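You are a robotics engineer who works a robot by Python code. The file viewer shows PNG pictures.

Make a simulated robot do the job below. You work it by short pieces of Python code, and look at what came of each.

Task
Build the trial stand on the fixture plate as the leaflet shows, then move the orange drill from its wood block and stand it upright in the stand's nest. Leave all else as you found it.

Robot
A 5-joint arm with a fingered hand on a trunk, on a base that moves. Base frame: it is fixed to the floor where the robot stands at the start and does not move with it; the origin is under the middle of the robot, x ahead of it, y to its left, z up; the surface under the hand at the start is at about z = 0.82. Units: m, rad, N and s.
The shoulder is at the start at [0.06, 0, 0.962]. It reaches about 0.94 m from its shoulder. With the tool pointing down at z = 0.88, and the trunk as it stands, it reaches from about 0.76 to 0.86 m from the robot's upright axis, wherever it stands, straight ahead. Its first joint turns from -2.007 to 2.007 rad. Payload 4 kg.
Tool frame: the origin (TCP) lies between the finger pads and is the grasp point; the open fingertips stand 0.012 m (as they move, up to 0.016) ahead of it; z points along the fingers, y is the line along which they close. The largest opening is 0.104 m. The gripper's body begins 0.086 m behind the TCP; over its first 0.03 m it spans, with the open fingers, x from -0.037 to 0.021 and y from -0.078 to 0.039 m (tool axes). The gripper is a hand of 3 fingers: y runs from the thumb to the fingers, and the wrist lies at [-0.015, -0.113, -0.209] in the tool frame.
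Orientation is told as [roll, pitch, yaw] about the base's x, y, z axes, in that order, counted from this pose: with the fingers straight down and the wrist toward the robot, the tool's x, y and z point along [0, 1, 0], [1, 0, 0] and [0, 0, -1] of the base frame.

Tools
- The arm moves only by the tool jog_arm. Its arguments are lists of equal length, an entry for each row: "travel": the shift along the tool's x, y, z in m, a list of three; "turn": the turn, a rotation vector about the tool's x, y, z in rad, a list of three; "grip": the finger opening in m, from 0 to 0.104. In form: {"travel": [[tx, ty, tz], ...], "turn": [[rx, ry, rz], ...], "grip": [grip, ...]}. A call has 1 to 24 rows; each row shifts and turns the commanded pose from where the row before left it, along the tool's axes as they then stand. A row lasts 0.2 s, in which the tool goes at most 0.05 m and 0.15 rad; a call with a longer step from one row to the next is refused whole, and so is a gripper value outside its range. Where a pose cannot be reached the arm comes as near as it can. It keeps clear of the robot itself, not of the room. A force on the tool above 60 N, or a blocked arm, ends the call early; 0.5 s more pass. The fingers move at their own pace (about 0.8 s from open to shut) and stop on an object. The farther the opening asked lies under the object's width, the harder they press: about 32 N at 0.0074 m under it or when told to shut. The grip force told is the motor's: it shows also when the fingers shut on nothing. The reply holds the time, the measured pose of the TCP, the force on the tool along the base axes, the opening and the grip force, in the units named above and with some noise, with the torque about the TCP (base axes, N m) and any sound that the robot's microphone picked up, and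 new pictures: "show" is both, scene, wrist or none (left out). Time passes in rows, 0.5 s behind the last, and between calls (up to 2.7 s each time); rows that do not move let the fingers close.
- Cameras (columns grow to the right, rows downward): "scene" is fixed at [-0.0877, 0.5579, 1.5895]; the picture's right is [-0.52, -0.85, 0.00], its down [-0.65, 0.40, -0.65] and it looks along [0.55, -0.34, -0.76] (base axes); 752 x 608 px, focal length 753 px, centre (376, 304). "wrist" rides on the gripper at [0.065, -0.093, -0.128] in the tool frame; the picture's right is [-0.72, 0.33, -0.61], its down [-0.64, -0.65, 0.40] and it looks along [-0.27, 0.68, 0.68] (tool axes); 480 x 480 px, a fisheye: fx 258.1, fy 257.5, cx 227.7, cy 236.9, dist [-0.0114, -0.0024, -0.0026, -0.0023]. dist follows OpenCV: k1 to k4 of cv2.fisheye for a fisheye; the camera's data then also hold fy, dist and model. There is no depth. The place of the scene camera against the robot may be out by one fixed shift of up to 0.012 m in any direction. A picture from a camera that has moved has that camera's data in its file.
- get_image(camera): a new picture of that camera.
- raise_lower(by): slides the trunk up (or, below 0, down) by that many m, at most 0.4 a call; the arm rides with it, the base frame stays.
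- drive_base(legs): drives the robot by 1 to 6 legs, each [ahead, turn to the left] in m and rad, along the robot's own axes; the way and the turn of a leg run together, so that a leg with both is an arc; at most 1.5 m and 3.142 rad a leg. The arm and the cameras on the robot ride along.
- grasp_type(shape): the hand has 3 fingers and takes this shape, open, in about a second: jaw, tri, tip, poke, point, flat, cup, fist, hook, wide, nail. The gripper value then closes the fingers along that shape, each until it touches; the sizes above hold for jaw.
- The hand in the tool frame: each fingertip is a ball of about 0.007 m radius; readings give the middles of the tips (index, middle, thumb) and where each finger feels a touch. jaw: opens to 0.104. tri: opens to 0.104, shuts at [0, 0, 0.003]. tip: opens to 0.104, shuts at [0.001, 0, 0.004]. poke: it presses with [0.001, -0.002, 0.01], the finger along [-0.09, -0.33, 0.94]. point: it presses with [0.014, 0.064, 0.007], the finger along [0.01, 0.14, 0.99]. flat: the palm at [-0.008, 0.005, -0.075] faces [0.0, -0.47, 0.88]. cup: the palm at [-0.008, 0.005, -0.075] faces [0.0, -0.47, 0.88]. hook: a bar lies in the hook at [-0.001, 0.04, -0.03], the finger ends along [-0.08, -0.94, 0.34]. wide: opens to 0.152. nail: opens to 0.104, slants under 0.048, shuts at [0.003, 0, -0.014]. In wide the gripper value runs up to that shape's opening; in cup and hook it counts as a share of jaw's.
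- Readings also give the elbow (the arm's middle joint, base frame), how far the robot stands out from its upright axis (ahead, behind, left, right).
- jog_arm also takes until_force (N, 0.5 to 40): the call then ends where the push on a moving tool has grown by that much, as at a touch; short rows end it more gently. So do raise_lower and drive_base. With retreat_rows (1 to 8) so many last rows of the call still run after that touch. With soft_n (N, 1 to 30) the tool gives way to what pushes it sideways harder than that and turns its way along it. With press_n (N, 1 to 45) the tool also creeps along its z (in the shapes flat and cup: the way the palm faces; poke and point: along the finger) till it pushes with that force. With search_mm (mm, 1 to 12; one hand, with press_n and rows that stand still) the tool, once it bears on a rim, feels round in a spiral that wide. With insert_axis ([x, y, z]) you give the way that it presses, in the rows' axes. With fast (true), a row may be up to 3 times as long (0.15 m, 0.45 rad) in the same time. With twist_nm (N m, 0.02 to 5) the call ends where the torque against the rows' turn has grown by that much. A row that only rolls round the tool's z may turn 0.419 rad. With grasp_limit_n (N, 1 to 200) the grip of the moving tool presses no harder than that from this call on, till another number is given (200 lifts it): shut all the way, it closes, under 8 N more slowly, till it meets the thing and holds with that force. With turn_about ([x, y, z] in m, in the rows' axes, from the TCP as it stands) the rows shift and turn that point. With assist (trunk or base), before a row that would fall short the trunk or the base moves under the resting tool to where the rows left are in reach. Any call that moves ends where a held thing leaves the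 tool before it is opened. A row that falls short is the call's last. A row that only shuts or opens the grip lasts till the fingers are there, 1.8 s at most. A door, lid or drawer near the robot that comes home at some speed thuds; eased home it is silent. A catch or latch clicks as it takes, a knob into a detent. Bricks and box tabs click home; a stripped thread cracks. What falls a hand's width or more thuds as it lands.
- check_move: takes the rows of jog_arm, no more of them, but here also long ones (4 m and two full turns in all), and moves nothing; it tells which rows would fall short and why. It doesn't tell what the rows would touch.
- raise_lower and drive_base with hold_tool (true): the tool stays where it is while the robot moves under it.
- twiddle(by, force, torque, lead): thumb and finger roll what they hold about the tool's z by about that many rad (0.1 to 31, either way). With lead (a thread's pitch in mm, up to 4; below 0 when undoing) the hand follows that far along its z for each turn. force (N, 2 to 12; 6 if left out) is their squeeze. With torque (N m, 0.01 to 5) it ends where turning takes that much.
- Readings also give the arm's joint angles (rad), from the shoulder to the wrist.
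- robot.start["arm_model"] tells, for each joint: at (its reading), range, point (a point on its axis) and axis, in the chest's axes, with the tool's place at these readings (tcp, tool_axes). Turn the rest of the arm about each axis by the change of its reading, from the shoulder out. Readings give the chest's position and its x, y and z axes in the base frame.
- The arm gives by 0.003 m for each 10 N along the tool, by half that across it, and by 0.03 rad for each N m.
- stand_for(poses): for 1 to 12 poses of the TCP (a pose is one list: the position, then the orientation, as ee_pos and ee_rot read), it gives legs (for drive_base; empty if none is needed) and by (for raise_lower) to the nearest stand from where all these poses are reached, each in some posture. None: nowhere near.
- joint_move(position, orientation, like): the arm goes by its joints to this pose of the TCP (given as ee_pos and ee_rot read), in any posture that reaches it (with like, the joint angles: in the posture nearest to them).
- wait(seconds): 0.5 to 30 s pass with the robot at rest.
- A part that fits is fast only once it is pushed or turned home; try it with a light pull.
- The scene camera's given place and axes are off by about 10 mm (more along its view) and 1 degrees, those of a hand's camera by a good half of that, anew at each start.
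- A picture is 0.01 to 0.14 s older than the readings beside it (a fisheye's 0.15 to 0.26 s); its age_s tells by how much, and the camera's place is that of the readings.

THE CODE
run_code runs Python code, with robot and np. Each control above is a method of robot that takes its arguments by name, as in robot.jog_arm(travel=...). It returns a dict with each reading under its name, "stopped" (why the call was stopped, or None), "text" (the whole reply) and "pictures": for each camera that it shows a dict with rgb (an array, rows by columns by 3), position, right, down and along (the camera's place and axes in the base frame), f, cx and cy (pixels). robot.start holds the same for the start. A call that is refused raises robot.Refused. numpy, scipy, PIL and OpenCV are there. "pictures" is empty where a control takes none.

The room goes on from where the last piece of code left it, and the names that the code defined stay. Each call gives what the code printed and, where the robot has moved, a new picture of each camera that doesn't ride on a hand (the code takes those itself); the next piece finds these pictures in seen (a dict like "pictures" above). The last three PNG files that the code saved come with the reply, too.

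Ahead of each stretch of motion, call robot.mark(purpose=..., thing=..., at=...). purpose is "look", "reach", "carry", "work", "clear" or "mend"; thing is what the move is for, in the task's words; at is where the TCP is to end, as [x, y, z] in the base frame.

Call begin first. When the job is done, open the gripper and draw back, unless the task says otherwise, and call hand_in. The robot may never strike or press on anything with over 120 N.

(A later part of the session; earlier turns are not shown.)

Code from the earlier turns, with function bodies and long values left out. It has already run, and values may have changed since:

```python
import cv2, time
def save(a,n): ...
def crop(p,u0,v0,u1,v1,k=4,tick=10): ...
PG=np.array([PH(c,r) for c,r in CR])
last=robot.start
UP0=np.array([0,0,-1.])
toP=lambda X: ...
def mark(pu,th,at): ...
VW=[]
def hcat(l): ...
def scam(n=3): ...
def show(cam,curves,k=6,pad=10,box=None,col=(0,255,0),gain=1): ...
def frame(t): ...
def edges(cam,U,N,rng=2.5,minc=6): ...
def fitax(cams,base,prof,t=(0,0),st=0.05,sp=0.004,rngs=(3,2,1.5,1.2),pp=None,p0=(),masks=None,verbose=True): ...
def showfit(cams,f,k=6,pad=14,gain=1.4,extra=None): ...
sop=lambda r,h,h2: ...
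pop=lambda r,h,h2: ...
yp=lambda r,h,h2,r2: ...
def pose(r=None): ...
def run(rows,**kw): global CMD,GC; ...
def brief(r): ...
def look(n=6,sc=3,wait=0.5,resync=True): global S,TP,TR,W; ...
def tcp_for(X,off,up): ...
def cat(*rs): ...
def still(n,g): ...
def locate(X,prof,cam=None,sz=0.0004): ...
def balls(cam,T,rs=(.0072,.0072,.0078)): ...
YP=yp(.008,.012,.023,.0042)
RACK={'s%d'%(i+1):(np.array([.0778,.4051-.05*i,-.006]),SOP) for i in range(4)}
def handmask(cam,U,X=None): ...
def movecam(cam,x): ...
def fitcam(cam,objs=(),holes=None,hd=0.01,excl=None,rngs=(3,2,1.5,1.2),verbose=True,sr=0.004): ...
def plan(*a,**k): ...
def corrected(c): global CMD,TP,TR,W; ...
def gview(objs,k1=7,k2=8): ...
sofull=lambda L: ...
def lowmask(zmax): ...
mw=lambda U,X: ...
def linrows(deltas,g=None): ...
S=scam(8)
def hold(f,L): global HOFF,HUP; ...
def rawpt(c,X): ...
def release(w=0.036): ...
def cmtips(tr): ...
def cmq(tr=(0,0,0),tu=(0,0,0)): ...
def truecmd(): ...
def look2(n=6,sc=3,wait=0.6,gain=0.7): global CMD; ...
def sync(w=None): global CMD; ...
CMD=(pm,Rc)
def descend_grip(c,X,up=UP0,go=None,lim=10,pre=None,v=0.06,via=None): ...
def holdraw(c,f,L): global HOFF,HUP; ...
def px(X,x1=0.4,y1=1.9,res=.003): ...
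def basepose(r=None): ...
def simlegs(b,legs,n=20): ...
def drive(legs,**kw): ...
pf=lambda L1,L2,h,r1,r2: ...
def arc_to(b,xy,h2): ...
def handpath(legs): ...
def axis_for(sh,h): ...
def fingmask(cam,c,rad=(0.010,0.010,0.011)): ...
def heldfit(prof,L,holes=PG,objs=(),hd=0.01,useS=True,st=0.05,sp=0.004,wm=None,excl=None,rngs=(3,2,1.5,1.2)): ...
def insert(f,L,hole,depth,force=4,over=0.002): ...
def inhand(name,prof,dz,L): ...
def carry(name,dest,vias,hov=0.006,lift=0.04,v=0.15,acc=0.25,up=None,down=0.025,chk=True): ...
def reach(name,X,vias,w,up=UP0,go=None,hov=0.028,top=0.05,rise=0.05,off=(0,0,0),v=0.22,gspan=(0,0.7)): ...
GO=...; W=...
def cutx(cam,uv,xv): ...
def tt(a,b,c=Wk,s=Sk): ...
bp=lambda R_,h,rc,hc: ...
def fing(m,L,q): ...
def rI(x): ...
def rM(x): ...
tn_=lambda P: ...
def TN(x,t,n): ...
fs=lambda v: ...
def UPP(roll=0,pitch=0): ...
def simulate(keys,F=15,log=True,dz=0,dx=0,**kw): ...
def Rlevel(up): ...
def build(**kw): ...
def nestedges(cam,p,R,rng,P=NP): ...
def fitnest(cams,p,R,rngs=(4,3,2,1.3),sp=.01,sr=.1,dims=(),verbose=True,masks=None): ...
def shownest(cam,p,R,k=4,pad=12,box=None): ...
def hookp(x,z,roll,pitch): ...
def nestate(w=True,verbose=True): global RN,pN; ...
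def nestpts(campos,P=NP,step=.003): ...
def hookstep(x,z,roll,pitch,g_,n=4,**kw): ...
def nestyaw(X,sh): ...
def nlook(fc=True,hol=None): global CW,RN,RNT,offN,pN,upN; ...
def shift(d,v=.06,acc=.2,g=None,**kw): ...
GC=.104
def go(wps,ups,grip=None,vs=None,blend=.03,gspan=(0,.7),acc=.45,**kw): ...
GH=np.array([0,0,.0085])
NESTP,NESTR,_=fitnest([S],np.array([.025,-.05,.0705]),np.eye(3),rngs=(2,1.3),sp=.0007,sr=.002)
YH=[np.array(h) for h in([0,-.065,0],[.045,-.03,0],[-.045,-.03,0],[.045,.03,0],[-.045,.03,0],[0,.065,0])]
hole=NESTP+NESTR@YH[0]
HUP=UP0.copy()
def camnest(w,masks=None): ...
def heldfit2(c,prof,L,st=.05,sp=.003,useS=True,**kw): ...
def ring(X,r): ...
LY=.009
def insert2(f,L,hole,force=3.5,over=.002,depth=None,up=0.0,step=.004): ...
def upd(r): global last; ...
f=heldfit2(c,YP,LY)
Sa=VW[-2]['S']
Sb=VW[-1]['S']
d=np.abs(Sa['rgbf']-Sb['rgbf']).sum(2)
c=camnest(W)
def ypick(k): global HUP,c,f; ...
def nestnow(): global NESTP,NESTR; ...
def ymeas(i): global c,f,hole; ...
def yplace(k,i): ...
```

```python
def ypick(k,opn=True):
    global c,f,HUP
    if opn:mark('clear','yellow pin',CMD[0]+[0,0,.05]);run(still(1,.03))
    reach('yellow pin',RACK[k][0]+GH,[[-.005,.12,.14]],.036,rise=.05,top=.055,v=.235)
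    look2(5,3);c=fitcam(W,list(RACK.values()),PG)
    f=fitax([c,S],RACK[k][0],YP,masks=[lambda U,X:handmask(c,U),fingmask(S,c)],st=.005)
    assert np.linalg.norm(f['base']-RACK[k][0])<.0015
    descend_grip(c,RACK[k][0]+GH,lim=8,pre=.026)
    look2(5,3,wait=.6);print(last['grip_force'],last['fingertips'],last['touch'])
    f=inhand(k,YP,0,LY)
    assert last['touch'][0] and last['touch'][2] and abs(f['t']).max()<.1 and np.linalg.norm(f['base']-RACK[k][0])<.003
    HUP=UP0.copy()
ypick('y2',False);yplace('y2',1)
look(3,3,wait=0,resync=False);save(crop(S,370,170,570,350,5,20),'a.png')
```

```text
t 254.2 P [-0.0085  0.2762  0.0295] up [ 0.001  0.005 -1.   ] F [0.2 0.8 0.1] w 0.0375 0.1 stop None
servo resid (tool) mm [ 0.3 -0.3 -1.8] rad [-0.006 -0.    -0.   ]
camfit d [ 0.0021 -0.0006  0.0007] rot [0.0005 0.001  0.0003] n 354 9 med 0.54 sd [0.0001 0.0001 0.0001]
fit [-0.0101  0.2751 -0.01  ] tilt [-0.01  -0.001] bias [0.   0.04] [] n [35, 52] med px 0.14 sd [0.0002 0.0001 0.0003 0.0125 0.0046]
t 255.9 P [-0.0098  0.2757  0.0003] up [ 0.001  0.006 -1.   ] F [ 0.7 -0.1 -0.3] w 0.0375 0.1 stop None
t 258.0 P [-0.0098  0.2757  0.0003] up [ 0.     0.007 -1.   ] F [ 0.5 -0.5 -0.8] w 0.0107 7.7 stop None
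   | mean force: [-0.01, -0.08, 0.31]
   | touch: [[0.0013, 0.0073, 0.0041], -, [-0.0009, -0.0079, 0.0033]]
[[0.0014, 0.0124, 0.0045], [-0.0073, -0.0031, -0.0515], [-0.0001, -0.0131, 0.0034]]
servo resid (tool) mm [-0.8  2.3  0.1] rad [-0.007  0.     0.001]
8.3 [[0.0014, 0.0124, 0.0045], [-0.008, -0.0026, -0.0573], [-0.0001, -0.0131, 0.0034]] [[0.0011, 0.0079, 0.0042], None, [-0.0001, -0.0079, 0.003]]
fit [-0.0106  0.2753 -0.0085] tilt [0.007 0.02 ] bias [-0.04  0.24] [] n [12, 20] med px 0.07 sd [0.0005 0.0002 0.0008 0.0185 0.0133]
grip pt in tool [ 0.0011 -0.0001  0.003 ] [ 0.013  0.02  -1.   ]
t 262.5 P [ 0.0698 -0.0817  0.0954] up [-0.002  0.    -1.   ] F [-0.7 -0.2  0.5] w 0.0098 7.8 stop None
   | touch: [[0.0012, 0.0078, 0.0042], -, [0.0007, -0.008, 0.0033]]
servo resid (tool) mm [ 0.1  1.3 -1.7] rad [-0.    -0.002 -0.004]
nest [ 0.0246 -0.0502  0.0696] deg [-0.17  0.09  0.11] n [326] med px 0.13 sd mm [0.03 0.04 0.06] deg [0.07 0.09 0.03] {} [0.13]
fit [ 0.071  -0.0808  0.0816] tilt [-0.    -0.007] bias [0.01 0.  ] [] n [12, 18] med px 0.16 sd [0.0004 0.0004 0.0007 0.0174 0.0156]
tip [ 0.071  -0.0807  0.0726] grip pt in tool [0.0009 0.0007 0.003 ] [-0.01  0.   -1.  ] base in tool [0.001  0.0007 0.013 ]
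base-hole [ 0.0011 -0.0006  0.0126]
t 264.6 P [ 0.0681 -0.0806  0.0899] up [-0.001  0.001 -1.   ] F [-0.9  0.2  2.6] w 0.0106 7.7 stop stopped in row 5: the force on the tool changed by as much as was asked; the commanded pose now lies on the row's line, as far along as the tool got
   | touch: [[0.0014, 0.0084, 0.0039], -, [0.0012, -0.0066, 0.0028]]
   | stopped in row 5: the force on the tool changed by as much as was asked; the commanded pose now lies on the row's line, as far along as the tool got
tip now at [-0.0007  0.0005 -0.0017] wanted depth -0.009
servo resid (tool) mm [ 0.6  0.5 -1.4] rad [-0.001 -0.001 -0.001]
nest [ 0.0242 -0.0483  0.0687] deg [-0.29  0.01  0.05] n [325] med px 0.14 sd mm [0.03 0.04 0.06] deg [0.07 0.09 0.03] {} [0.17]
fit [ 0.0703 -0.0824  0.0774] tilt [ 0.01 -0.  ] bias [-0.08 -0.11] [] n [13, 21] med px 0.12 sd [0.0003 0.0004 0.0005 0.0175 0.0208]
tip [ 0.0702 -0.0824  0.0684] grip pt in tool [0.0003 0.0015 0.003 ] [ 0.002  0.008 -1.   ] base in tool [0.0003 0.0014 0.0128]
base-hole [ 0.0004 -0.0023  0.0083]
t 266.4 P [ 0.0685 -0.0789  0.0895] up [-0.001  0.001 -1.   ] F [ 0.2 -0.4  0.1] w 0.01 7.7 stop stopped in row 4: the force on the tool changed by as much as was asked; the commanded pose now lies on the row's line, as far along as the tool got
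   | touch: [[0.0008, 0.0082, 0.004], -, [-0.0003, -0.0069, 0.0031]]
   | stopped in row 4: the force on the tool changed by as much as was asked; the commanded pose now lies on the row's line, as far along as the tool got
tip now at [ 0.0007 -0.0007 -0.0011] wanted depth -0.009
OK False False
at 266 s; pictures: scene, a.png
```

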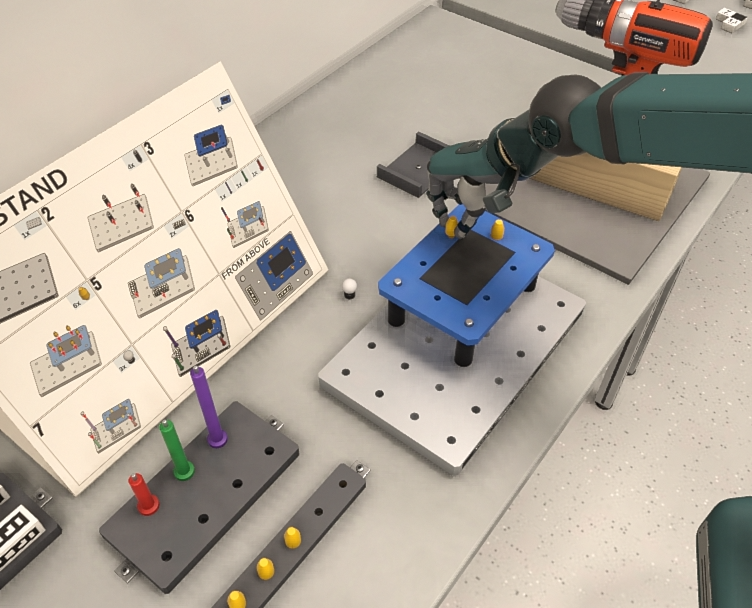

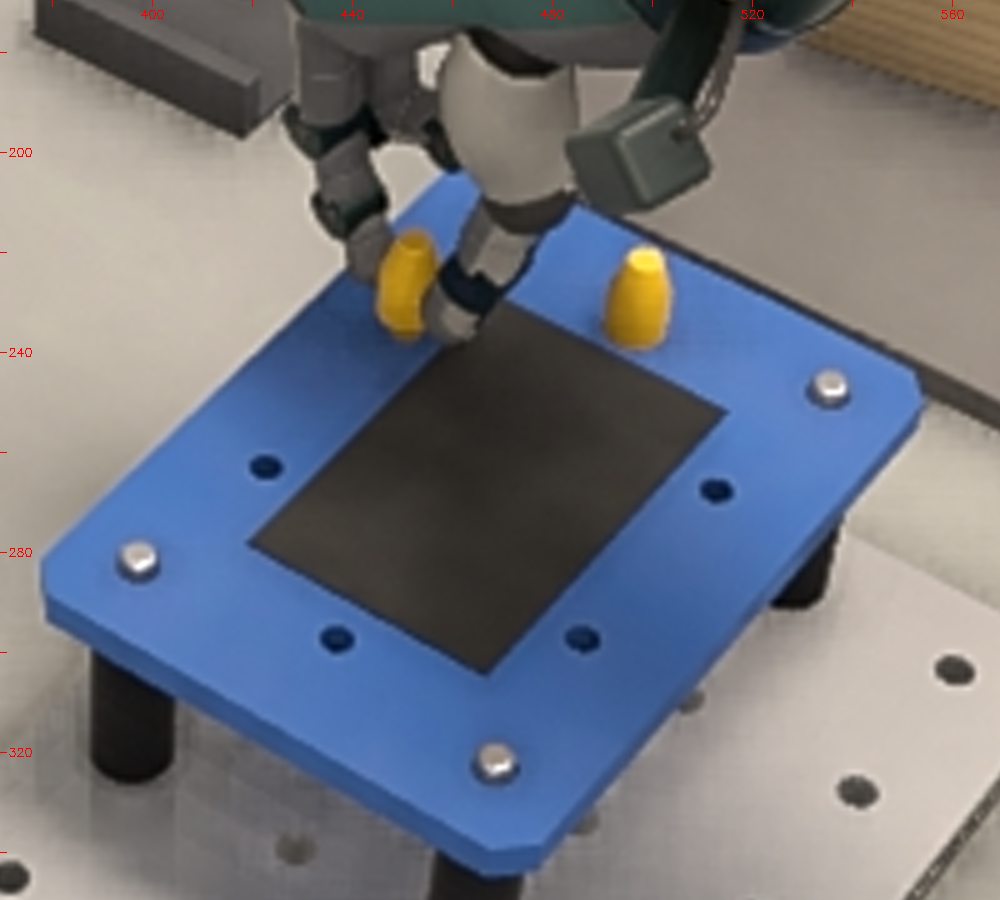

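```python
look2(8,8,wait=0);nestnow();hole=NESTP+NESTR@YH[1];c=camnest(W);f=heldfit2(c,YP,LY,st=.02,sp=.0015);print('base-hole',f['base']-hole,NESTP,last['fingertips'])
save(showfit(f['cams'],f,14,12,extra=[ring(hole,.004)]),'a.png')
w0=VW[-4];print(w0['raw']['r']['time_s'])
c0=camnest(w0);save(hcat([show(c0,[ring(hole,.004)],14,box=(175,265,240,315)),show(w0['S'],[ring(hole,.004)],14,box=(432,205,472,250))]),'b.png')
```

```text
servo resid (tool) mm [-0.3  1.3 -1. ] rad [-0.001 -0.001 -0.002]
nest [ 0.025  -0.0492  0.0694] deg [-0.19  0.11 -0.04] n [324] med px 0.14 sd mm [0.03 0.04 0.06] deg [0.06 0.08 0.03] {} [0.14]
fit [ 0.0693 -0.0795  0.0766] tilt [0.007 0.015] bias [-0.04 -0.14] [] n [12, 19] med px 0.12 sd [0.0004 0.0003 0.0005 0.0164 0.0169]
tip [ 0.0692 -0.0796  0.0676] grip pt in tool [0.0007 0.001  0.003 ] [ 0.015  0.005 -1.   ] base in tool [0.0006 0.001  0.0127]
base-hole [-0.0004  0.0006  0.0074] [ 0.0248 -0.05    0.0692] [[0.0016, 0.013, 0.0035], [-0.0079, -0.0018, -0.0588], [0.0011, -0.0132, 0.002]]
263.1
nest [ 0.0246 -0.0502  0.0696] deg [-0.18  0.09  0.12] n [326] med px 0.13 sd mm [0.03 0.04 0.06] deg [0.07 0.09 0.03] {} [0.13]
at 266 s; pictures: scene, a.png, b.png
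```

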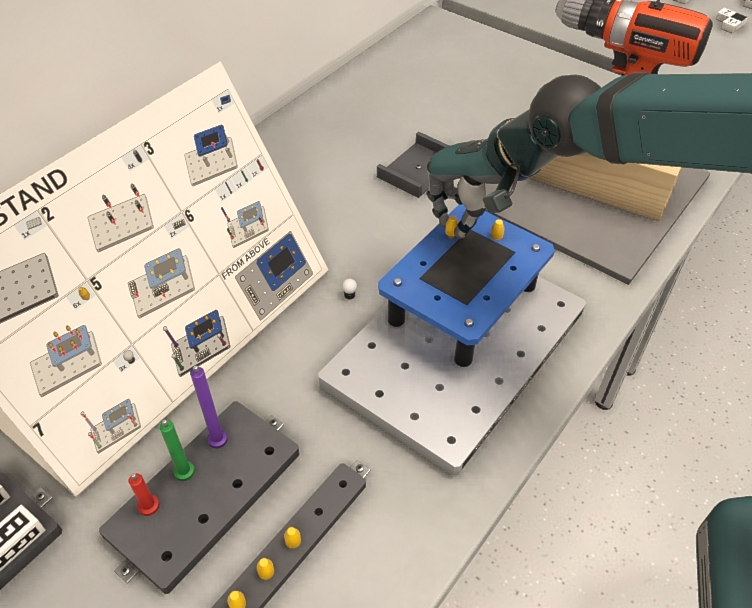

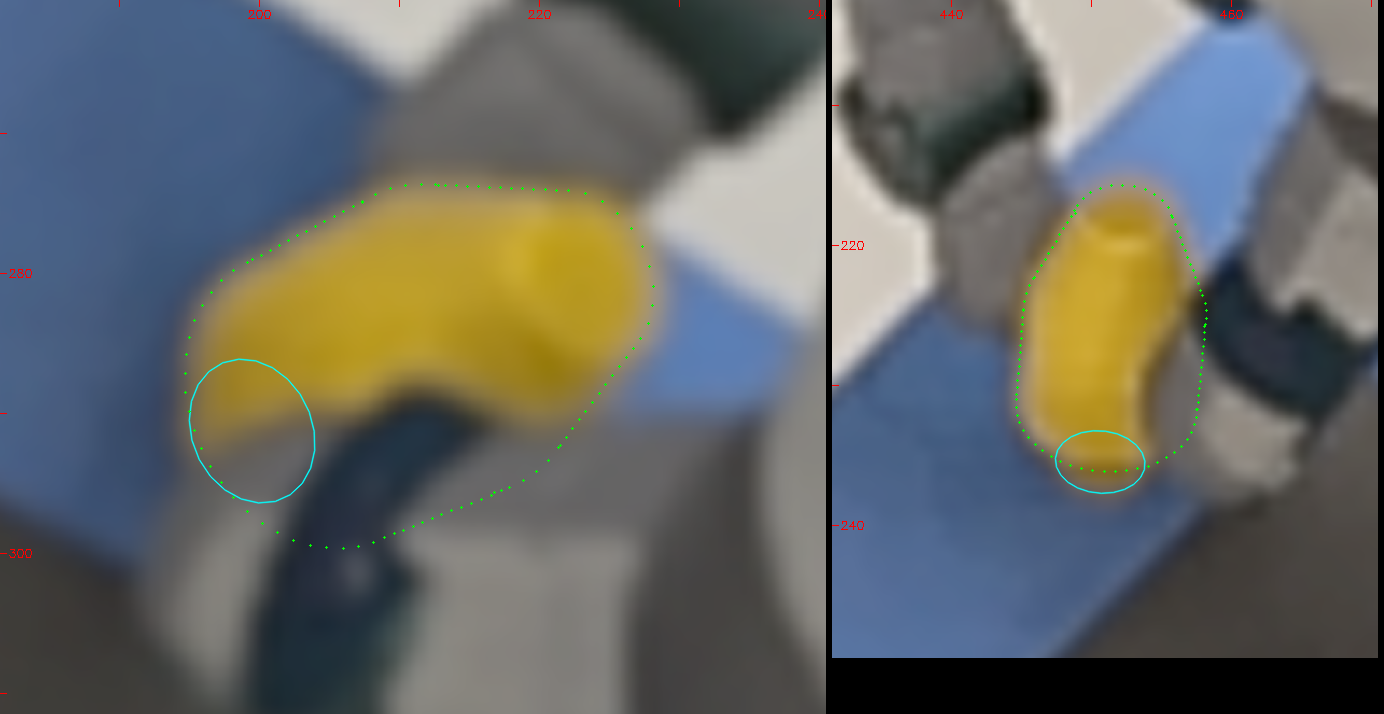

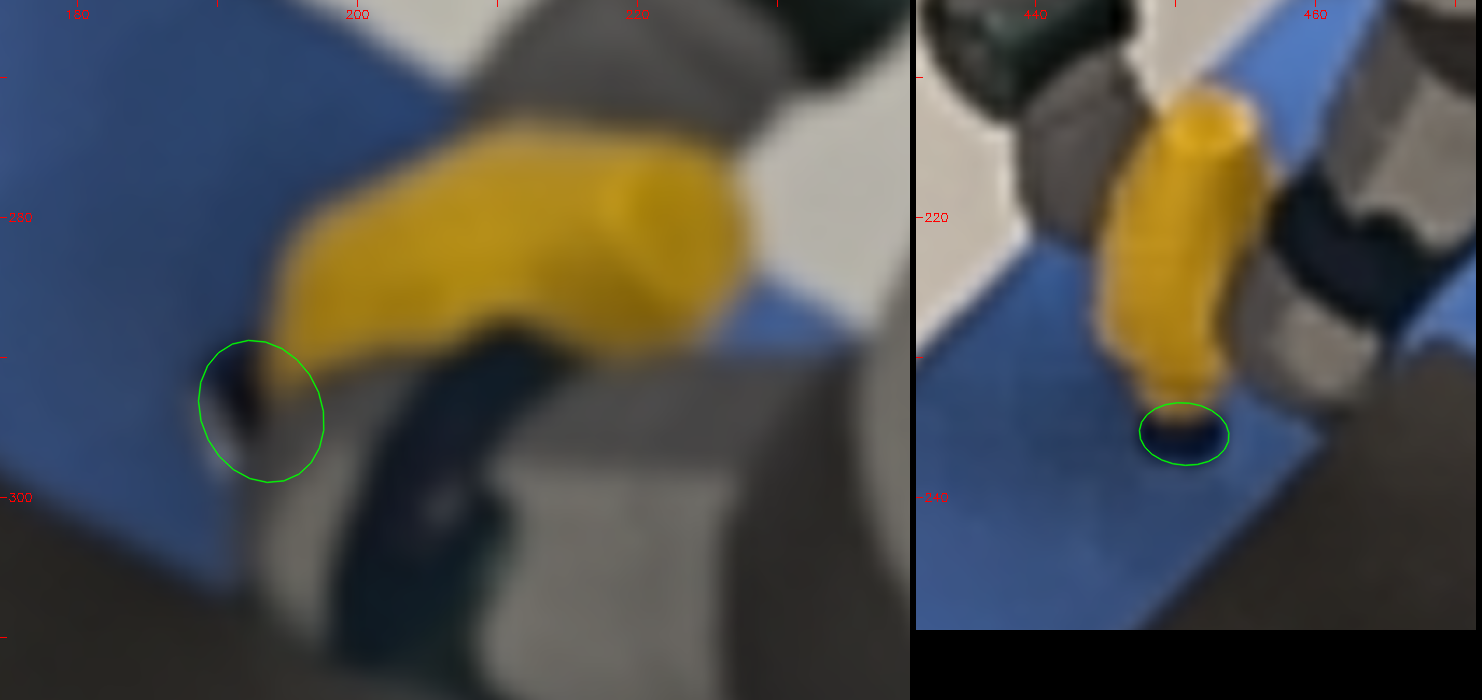

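```python
LY=.008
f['base']=f['base']+[-.0001,.0002,0]
ok=insert2(f,LY,hole,up=.0007,force=4);print(ok)
if not ok:
    ymeas(1)
    save(showfit(f['cams'],f,14,12,extra=[ring(hole,.004)]),'a.png')
```

```text
t 267.9 P [ 0.0697 -0.0795  0.0838] up [-0. -0. -1.] F [ 0.3 -0.   1.5] w 0.01 7.7 stop stopped in row 4: the force on the tool changed by as much as was asked; the commanded pose now lies on the row's line, as far along as the tool got
   | touch: [[0.0009, 0.0074, 0.0037], -, [0.0012, -0.0092, 0.0036]]
   | stopped in row 4: the force on the tool changed by as much as was asked; the commanded pose now lies on the row's line, as far along as the tool got
tip now at [ 0.0007  0.0002 -0.0064] wanted depth -0.008
True
at 268 s; pictures: scene
```

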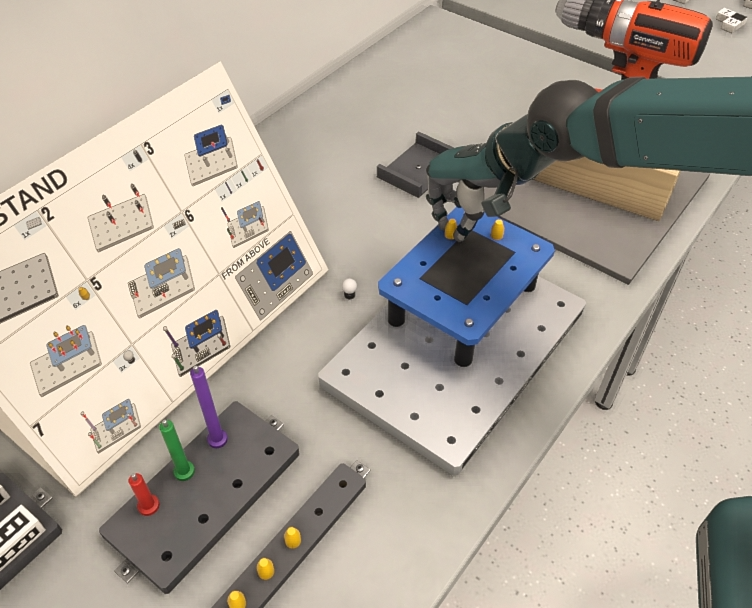

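```python
mark('work','yellow pin',CMD[0]-[0,0,.002])
r=run(linrows([[0,0,-.002]]*4),until_force=8)
ymeas(1);print(last['mean force'])
save(showfit(f['cams'],f,14,12,extra=[ring(hole,.008)]),'a.png')
```

```text
t 269.3 P [ 0.0694 -0.0794  0.0839] up [-0.    -0.001 -1.   ] F [-0.1  0.7  2.2] w 0.0099 8.1 stop stopped in row 4: the force on the tool changed by as much as was asked; the commanded pose now lies on the row's line, as far along as the tool got
   | touch: [[0.0006, 0.0081, 0.004], -, [0.0005, -0.0097, 0.0037]]
   | stopped in row 4: the force on the tool changed by as much as was asked; the commanded pose now lies on the row's line, as far along as the tool got
servo resid (tool) mm [ 0.6  1.6 -2.4] rad [ 0.    -0.    -0.002]
nest [ 0.0251 -0.0489  0.0701] deg [-0.09  0.1   0.  ] n [319] med px 0.11 sd mm [0.03 0.03 0.05] deg [0.06 0.08 0.03] {} [0.14]
fit [ 0.07   -0.0797  0.0711] tilt [ 0.003 -0.007] bias [0.   0.01] [] n [12, 20] med px 0.21 sd [0.0006 0.0005 0.0007 0.0186 0.0191]
tip [ 0.07   -0.0797  0.0631] grip pt in tool [0.0009 0.0009 0.003 ] [-0.008  0.003 -1.   ] base in tool [0.001  0.0008 0.0119]
base-hole [0.0003 0.0004 0.0019]
[-0.29, -0.09, 0.64]
at 270 s; pictures: scene, a.png
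```

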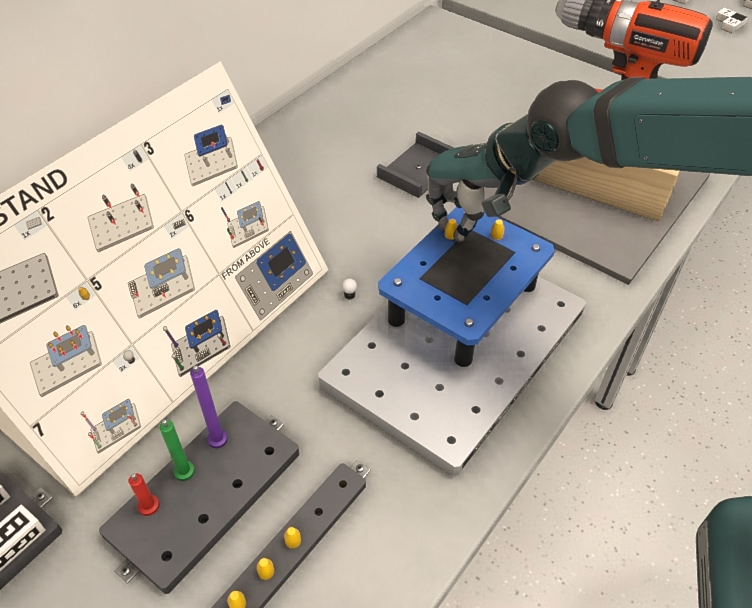

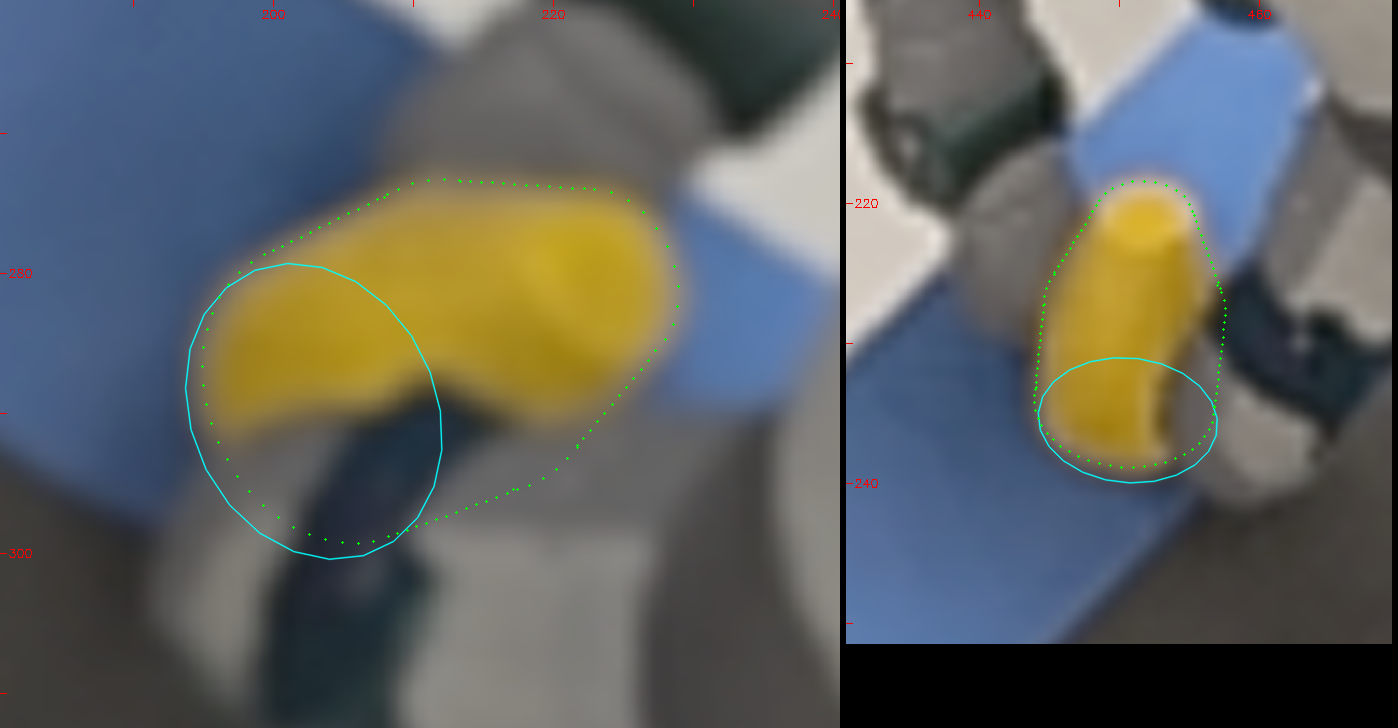

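```python
run(still(2,0.0),grasp_limit_n=18)
r=run(linrows([[0,0,-.0015]]*8),until_force=15)
ymeas(1);print(last['mean force'],last['grip_force'])
save(showfit(f['cams'],f,14,12,extra=[ring(hole,.008)]),'a.png')
```

```text
t 270.7 P [ 0.0698 -0.079   0.0837] up [-0.     0.001 -1.   ] F [1.1 1.6 1.1] w 0.008 18.7 stop None
   | mean force: [-0.33, -0.26, 0.61]
   | touch: [[0.0008, 0.0082, 0.0039], -, [-0.0028, -0.0064, 0.0021]]
t 272.8 P [ 0.0685 -0.081   0.0822] up [-0.001  0.002 -1.   ] F [-0.1 -0.7  1.9] w 0.0087 17.9 stop stopped in row 8: the force on the tool changed by as much as was asked; the commanded pose now lies on the row's line, as far along as the tool got
   | touch: [[0.0021, 0.0091, 0.0039], -, [0.0041, -0.0076, 0.0027]]
   | stopped in row 8: the force on the tool changed by as much as was asked; the commanded pose now lies on the row's line, as far along as the tool got
servo resid (tool) mm [-1.   1.  -2.8] rad [-0.003 -0.002 -0.002]
nest [ 0.0249 -0.0499  0.0692] deg [-0.15  0.02  0.15] n [318] med px 0.14 sd mm [0.03 0.04 0.05] deg [0.07 0.09 0.03] {} [0.13]
fit [ 0.071  -0.0794  0.0705] tilt [0.009 0.017] bias [ 0.01 -0.  ] [] n [1, 16] med px 0.07 sd [0.0006 0.0007 0.0008 0.0178 0.0175]
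tip [ 0.0709 -0.0796  0.0625] grip pt in tool [0.0018 0.0015 0.003 ] [ 0.016  0.006 -1.   ] base in tool [0.0017 0.0014 0.0116]
base-hole [0.0004 0.0005 0.0015]
[0.13, -0.01, 2.54] 17.8
at 273 s; pictures: scene, a.png
```

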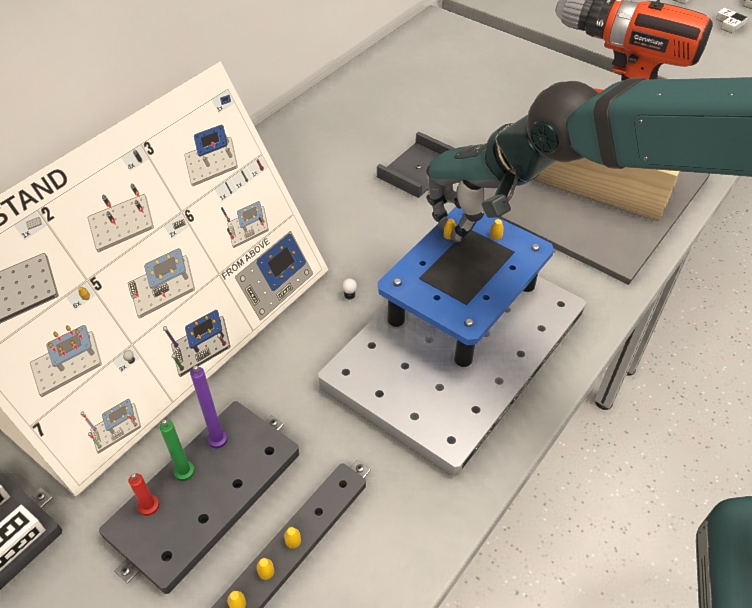

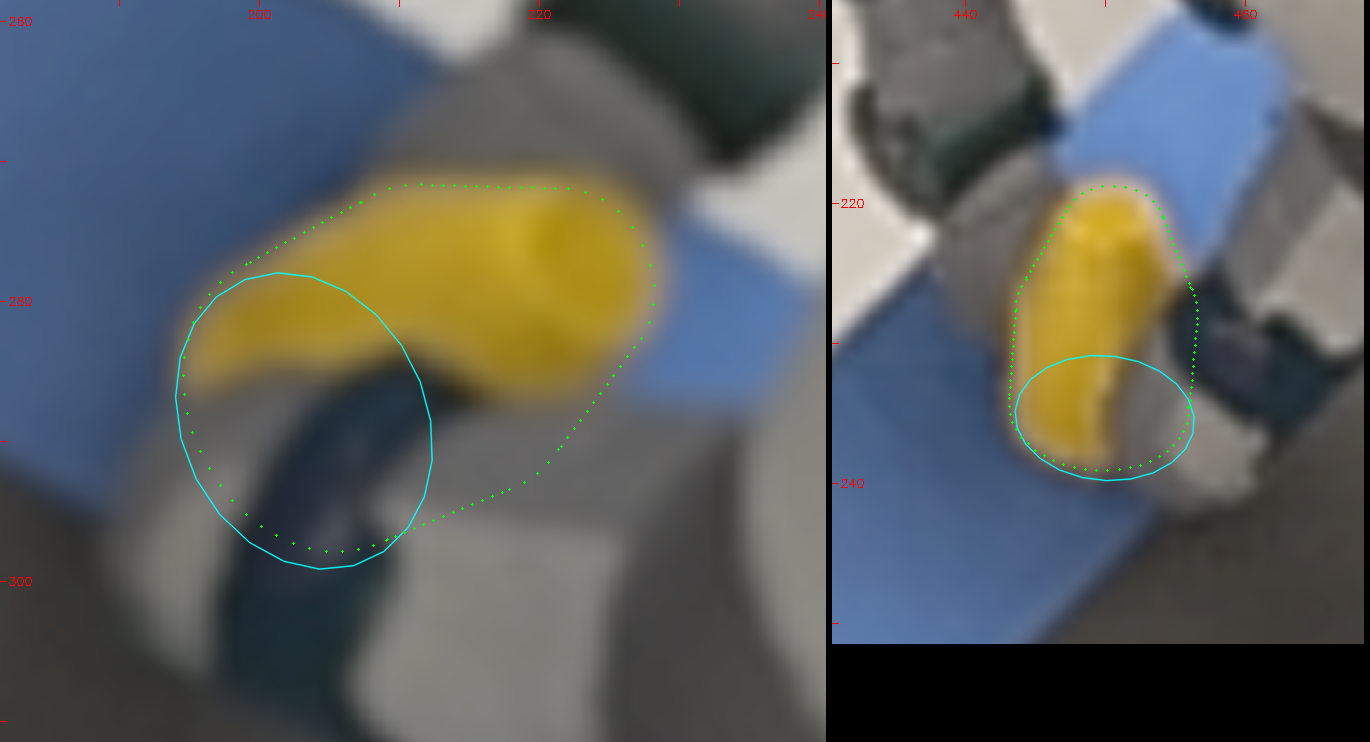

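```python
run(still(1,.03),grasp_limit_n=8)
look2(8,8,wait=.5);nestnow();hole=NESTP+NESTR@YH[1];c=camnest(W);print(last['mean force'],last['touch'])
for i in (0,1):
    h=NESTP+NESTR@YH[i]
    f=fitax([c,S],h,YP,st=.03,sp=[.0005,.0005,.003]*np.ones(3),masks=[lambda U,X:handmask(c,U),fingmask(S,c)]);print(i,f['base']-h)
f['cams']=[c,S]
save(showfit(f['cams'],f,14,12,extra=[ring(hole,.008)]),'a.png')
```

```text
t 274.7 P [ 0.0686 -0.0807  0.082 ] up [-0.001  0.001 -1.   ] F [1.1 0.  3.2] w 0.0347 3.7 stop None
   | mean force: [0.38, 0.31, 2.57]
   | touch: [-, -, [0.0036, -0.0301, 0.0108]]
servo resid (tool) mm [-1.2  0.7 -2.9] rad [-0.001 -0.002 -0.002]
nest [ 0.0254 -0.0498  0.0692] deg [-0.14 -0.08  0.16] n [317] med px 0.14 sd mm [0.03 0.04 0.05] deg [0.06 0.09 0.03] {} [0.14]
[-0.01, 0.27, 3.32] [None, None, [0.004, -0.0205, 0.0105]]
fit [ 0.0251 -0.1145  0.0704] tilt [ 0.017 -0.042] bias [-0.37 -0.18] [] n [45, 51] med px 0.10 sd [0.0002 0.0006 0.0007 0.009  0.019 ]
0 [-0.0005  0.0005  0.001 ]
fit [ 0.0705 -0.0798  0.0704] tilt [-0.008 -0.024] bias [ 0.01 -0.02] [] n [20, 27] med px 0.12 sd [0.0003 0.0003 0.0004 0.0209 0.0161]
1 [-0.0001  0.0002  0.0012]
at 275 s; pictures: scene, a.png
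```

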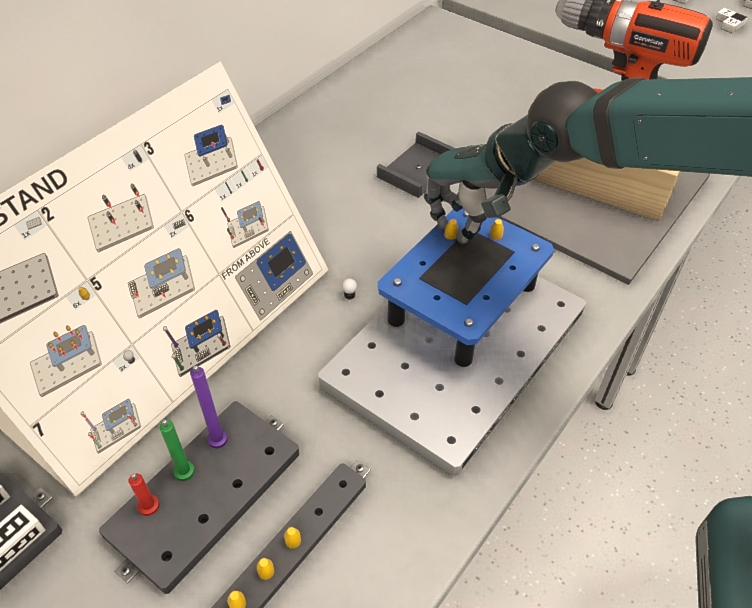

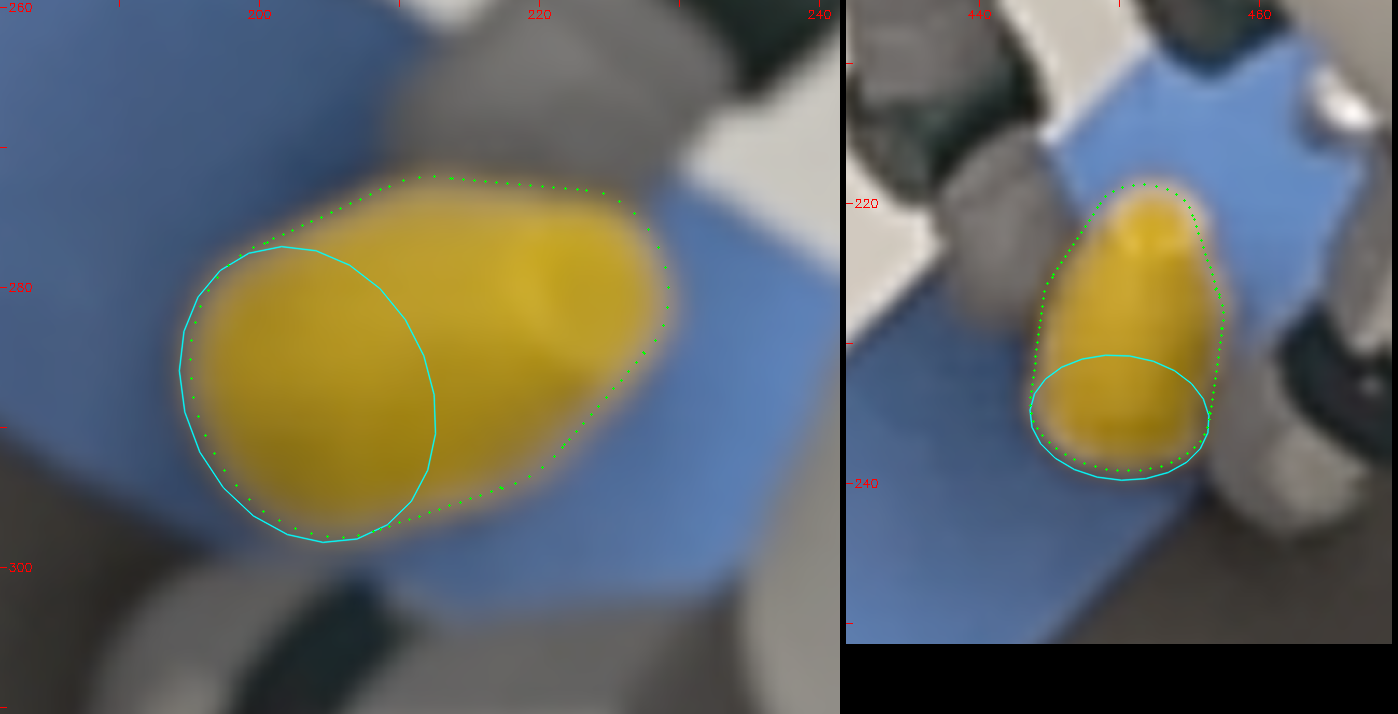

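```python
mark('work','yellow pin',CMD[0]+[0,0,.003])
g=tcp_for(rawpt(c,f['base']+[0,0,.0135]),GO,UP0);print(toP(g),toP(CMD[0]))
run(plan([g],GC,UP0,v=.03))
run(still(1,0.0),grasp_limit_n=10);upd(robot.wait(seconds=.5));print(last['touch'],last['fingertips'],last['grip_force'],last['mean force'])
r=run(linrows([[0,0,-.0015]]*7),until_force=12)
ymeas(1);print(last['mean force'],last['grip_force'])
save(showfit(f['cams'],f,14,12,extra=[ring(hole,.008)]),'a.png')
```

```text
[ 0.0704 -0.0797  0.0881] [ 0.0686 -0.0803  0.0818]
t 276.7 P [ 0.0706 -0.078   0.0873] up [ 0.  0. -1.] F [0.1 0.7 0.2] w 0.0326 0.0 stop None
t 278.4 P [ 0.0705 -0.078   0.0875] up [ 0.  0. -1.] F [0.3 0.5 0.7] w 0.012 10.2 stop None
   | mean force: [0.23, 0.01, 0.18]
   | touch: [[0.0007, 0.0066, 0.0035], -, [0.0003, -0.0091, 0.0035]]
[[0.0013, 0.0073, 0.0036], None, [-0.0004, -0.0085, 0.004]] [[0.0018, 0.011, 0.0033], [-0.0077, -0.0037, -0.0562], [0.0004, -0.0139, 0.0016]] 9.6 [-0.26, 0.04, 0.64]
   ** t 281.1 ['heard: snap']
t 281.1 P [ 0.0703 -0.079   0.0858] up [ 0.    0.01 -1.  ] F [-0.2 -0.6  3.5] w 0.0128 10.1 stop stopped in row 7: the force on the tool changed by as much as was asked; the commanded pose now lies on the row's line, as far along as the tool got
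   | touch: [[0.001, 0.0073, 0.0037], -, [-0.0001, -0.0096, 0.0031]]
   | heard: snap
   | stopped in row 7: the force on the tool changed by as much as was asked; the commanded pose now lies on the row's line, as far along as the tool got
servo resid (tool) mm [-0.5  1.  -3.1] rad [0.    0.002 0.001]
nest [ 0.0249 -0.0495  0.0703] deg [-0.02  0.46  0.03] n [322] med px 0.14 sd mm [0.03 0.04 0.06] deg [0.06 0.08 0.03] {} [0.13]
fit [ 0.0703 -0.0798  0.07  ] tilt [-0.008  0.008] bias [-0.02  0.06] [] n [11, 19] med px 0.12 sd [0.0004 0.0004 0.0005 0.0177 0.0145]
tip [ 0.0703 -0.0799  0.062 ] grip pt in tool [ 0.0004 -0.0006  0.003 ] [ 0.006 -0.003 -1.   ] base in tool [ 0.0004 -0.0005  0.0147]
base-hole [0.0001 0.0004 0.001 ]
[0.73, -0.65, 3.02] 9.6
at 282 s; pictures: scene, a.png
```

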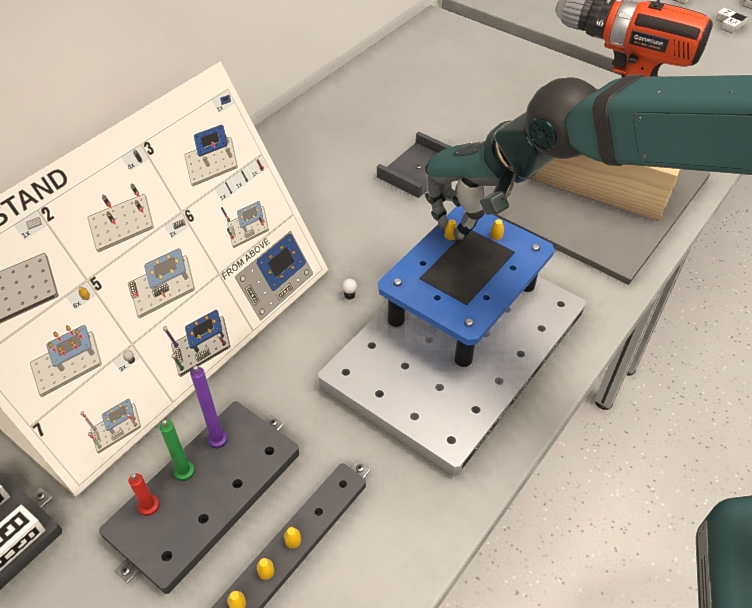

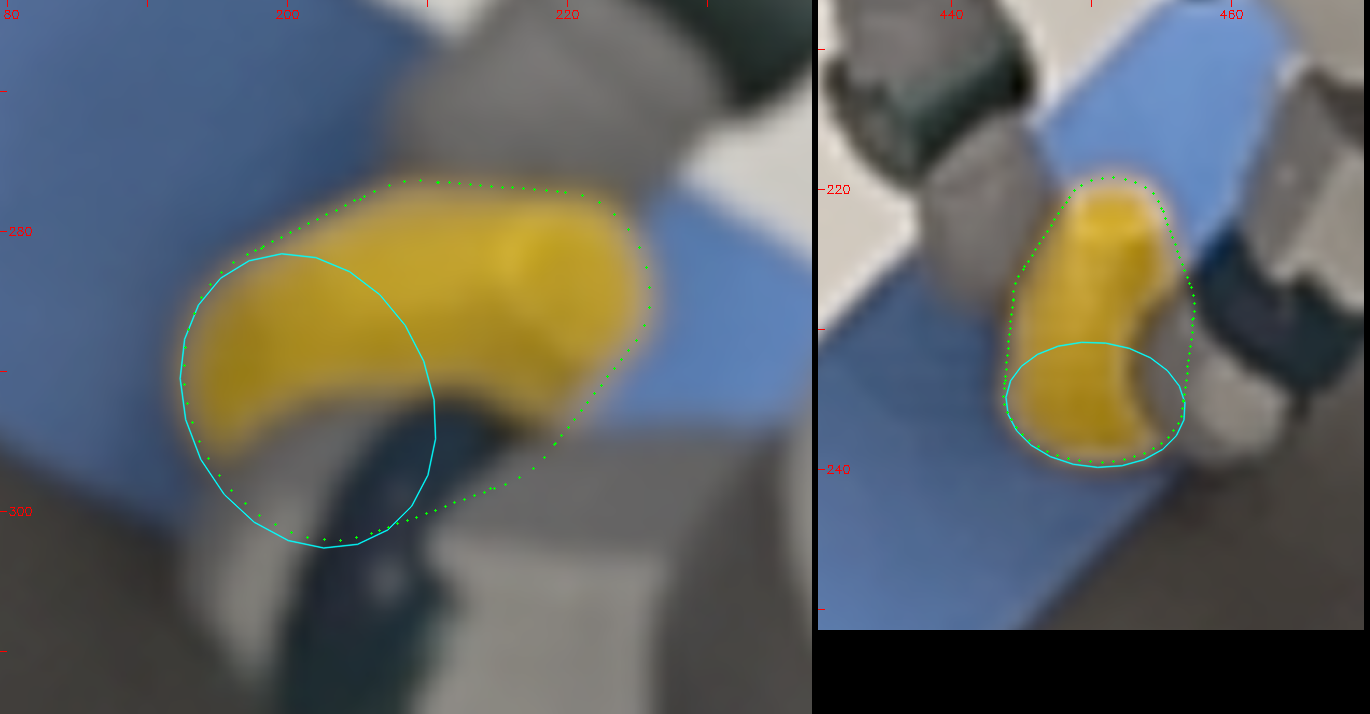

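```python
Sx=scam(16)
src=np.float32([[-75,233],[221,62],[328,272],[75,497]])
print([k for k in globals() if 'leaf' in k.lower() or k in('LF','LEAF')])
save(crop(Sx,0,60,335,500,4,1000)[:1800],'a.png')
```

```text
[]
at 282 s; pictures: a.png
```

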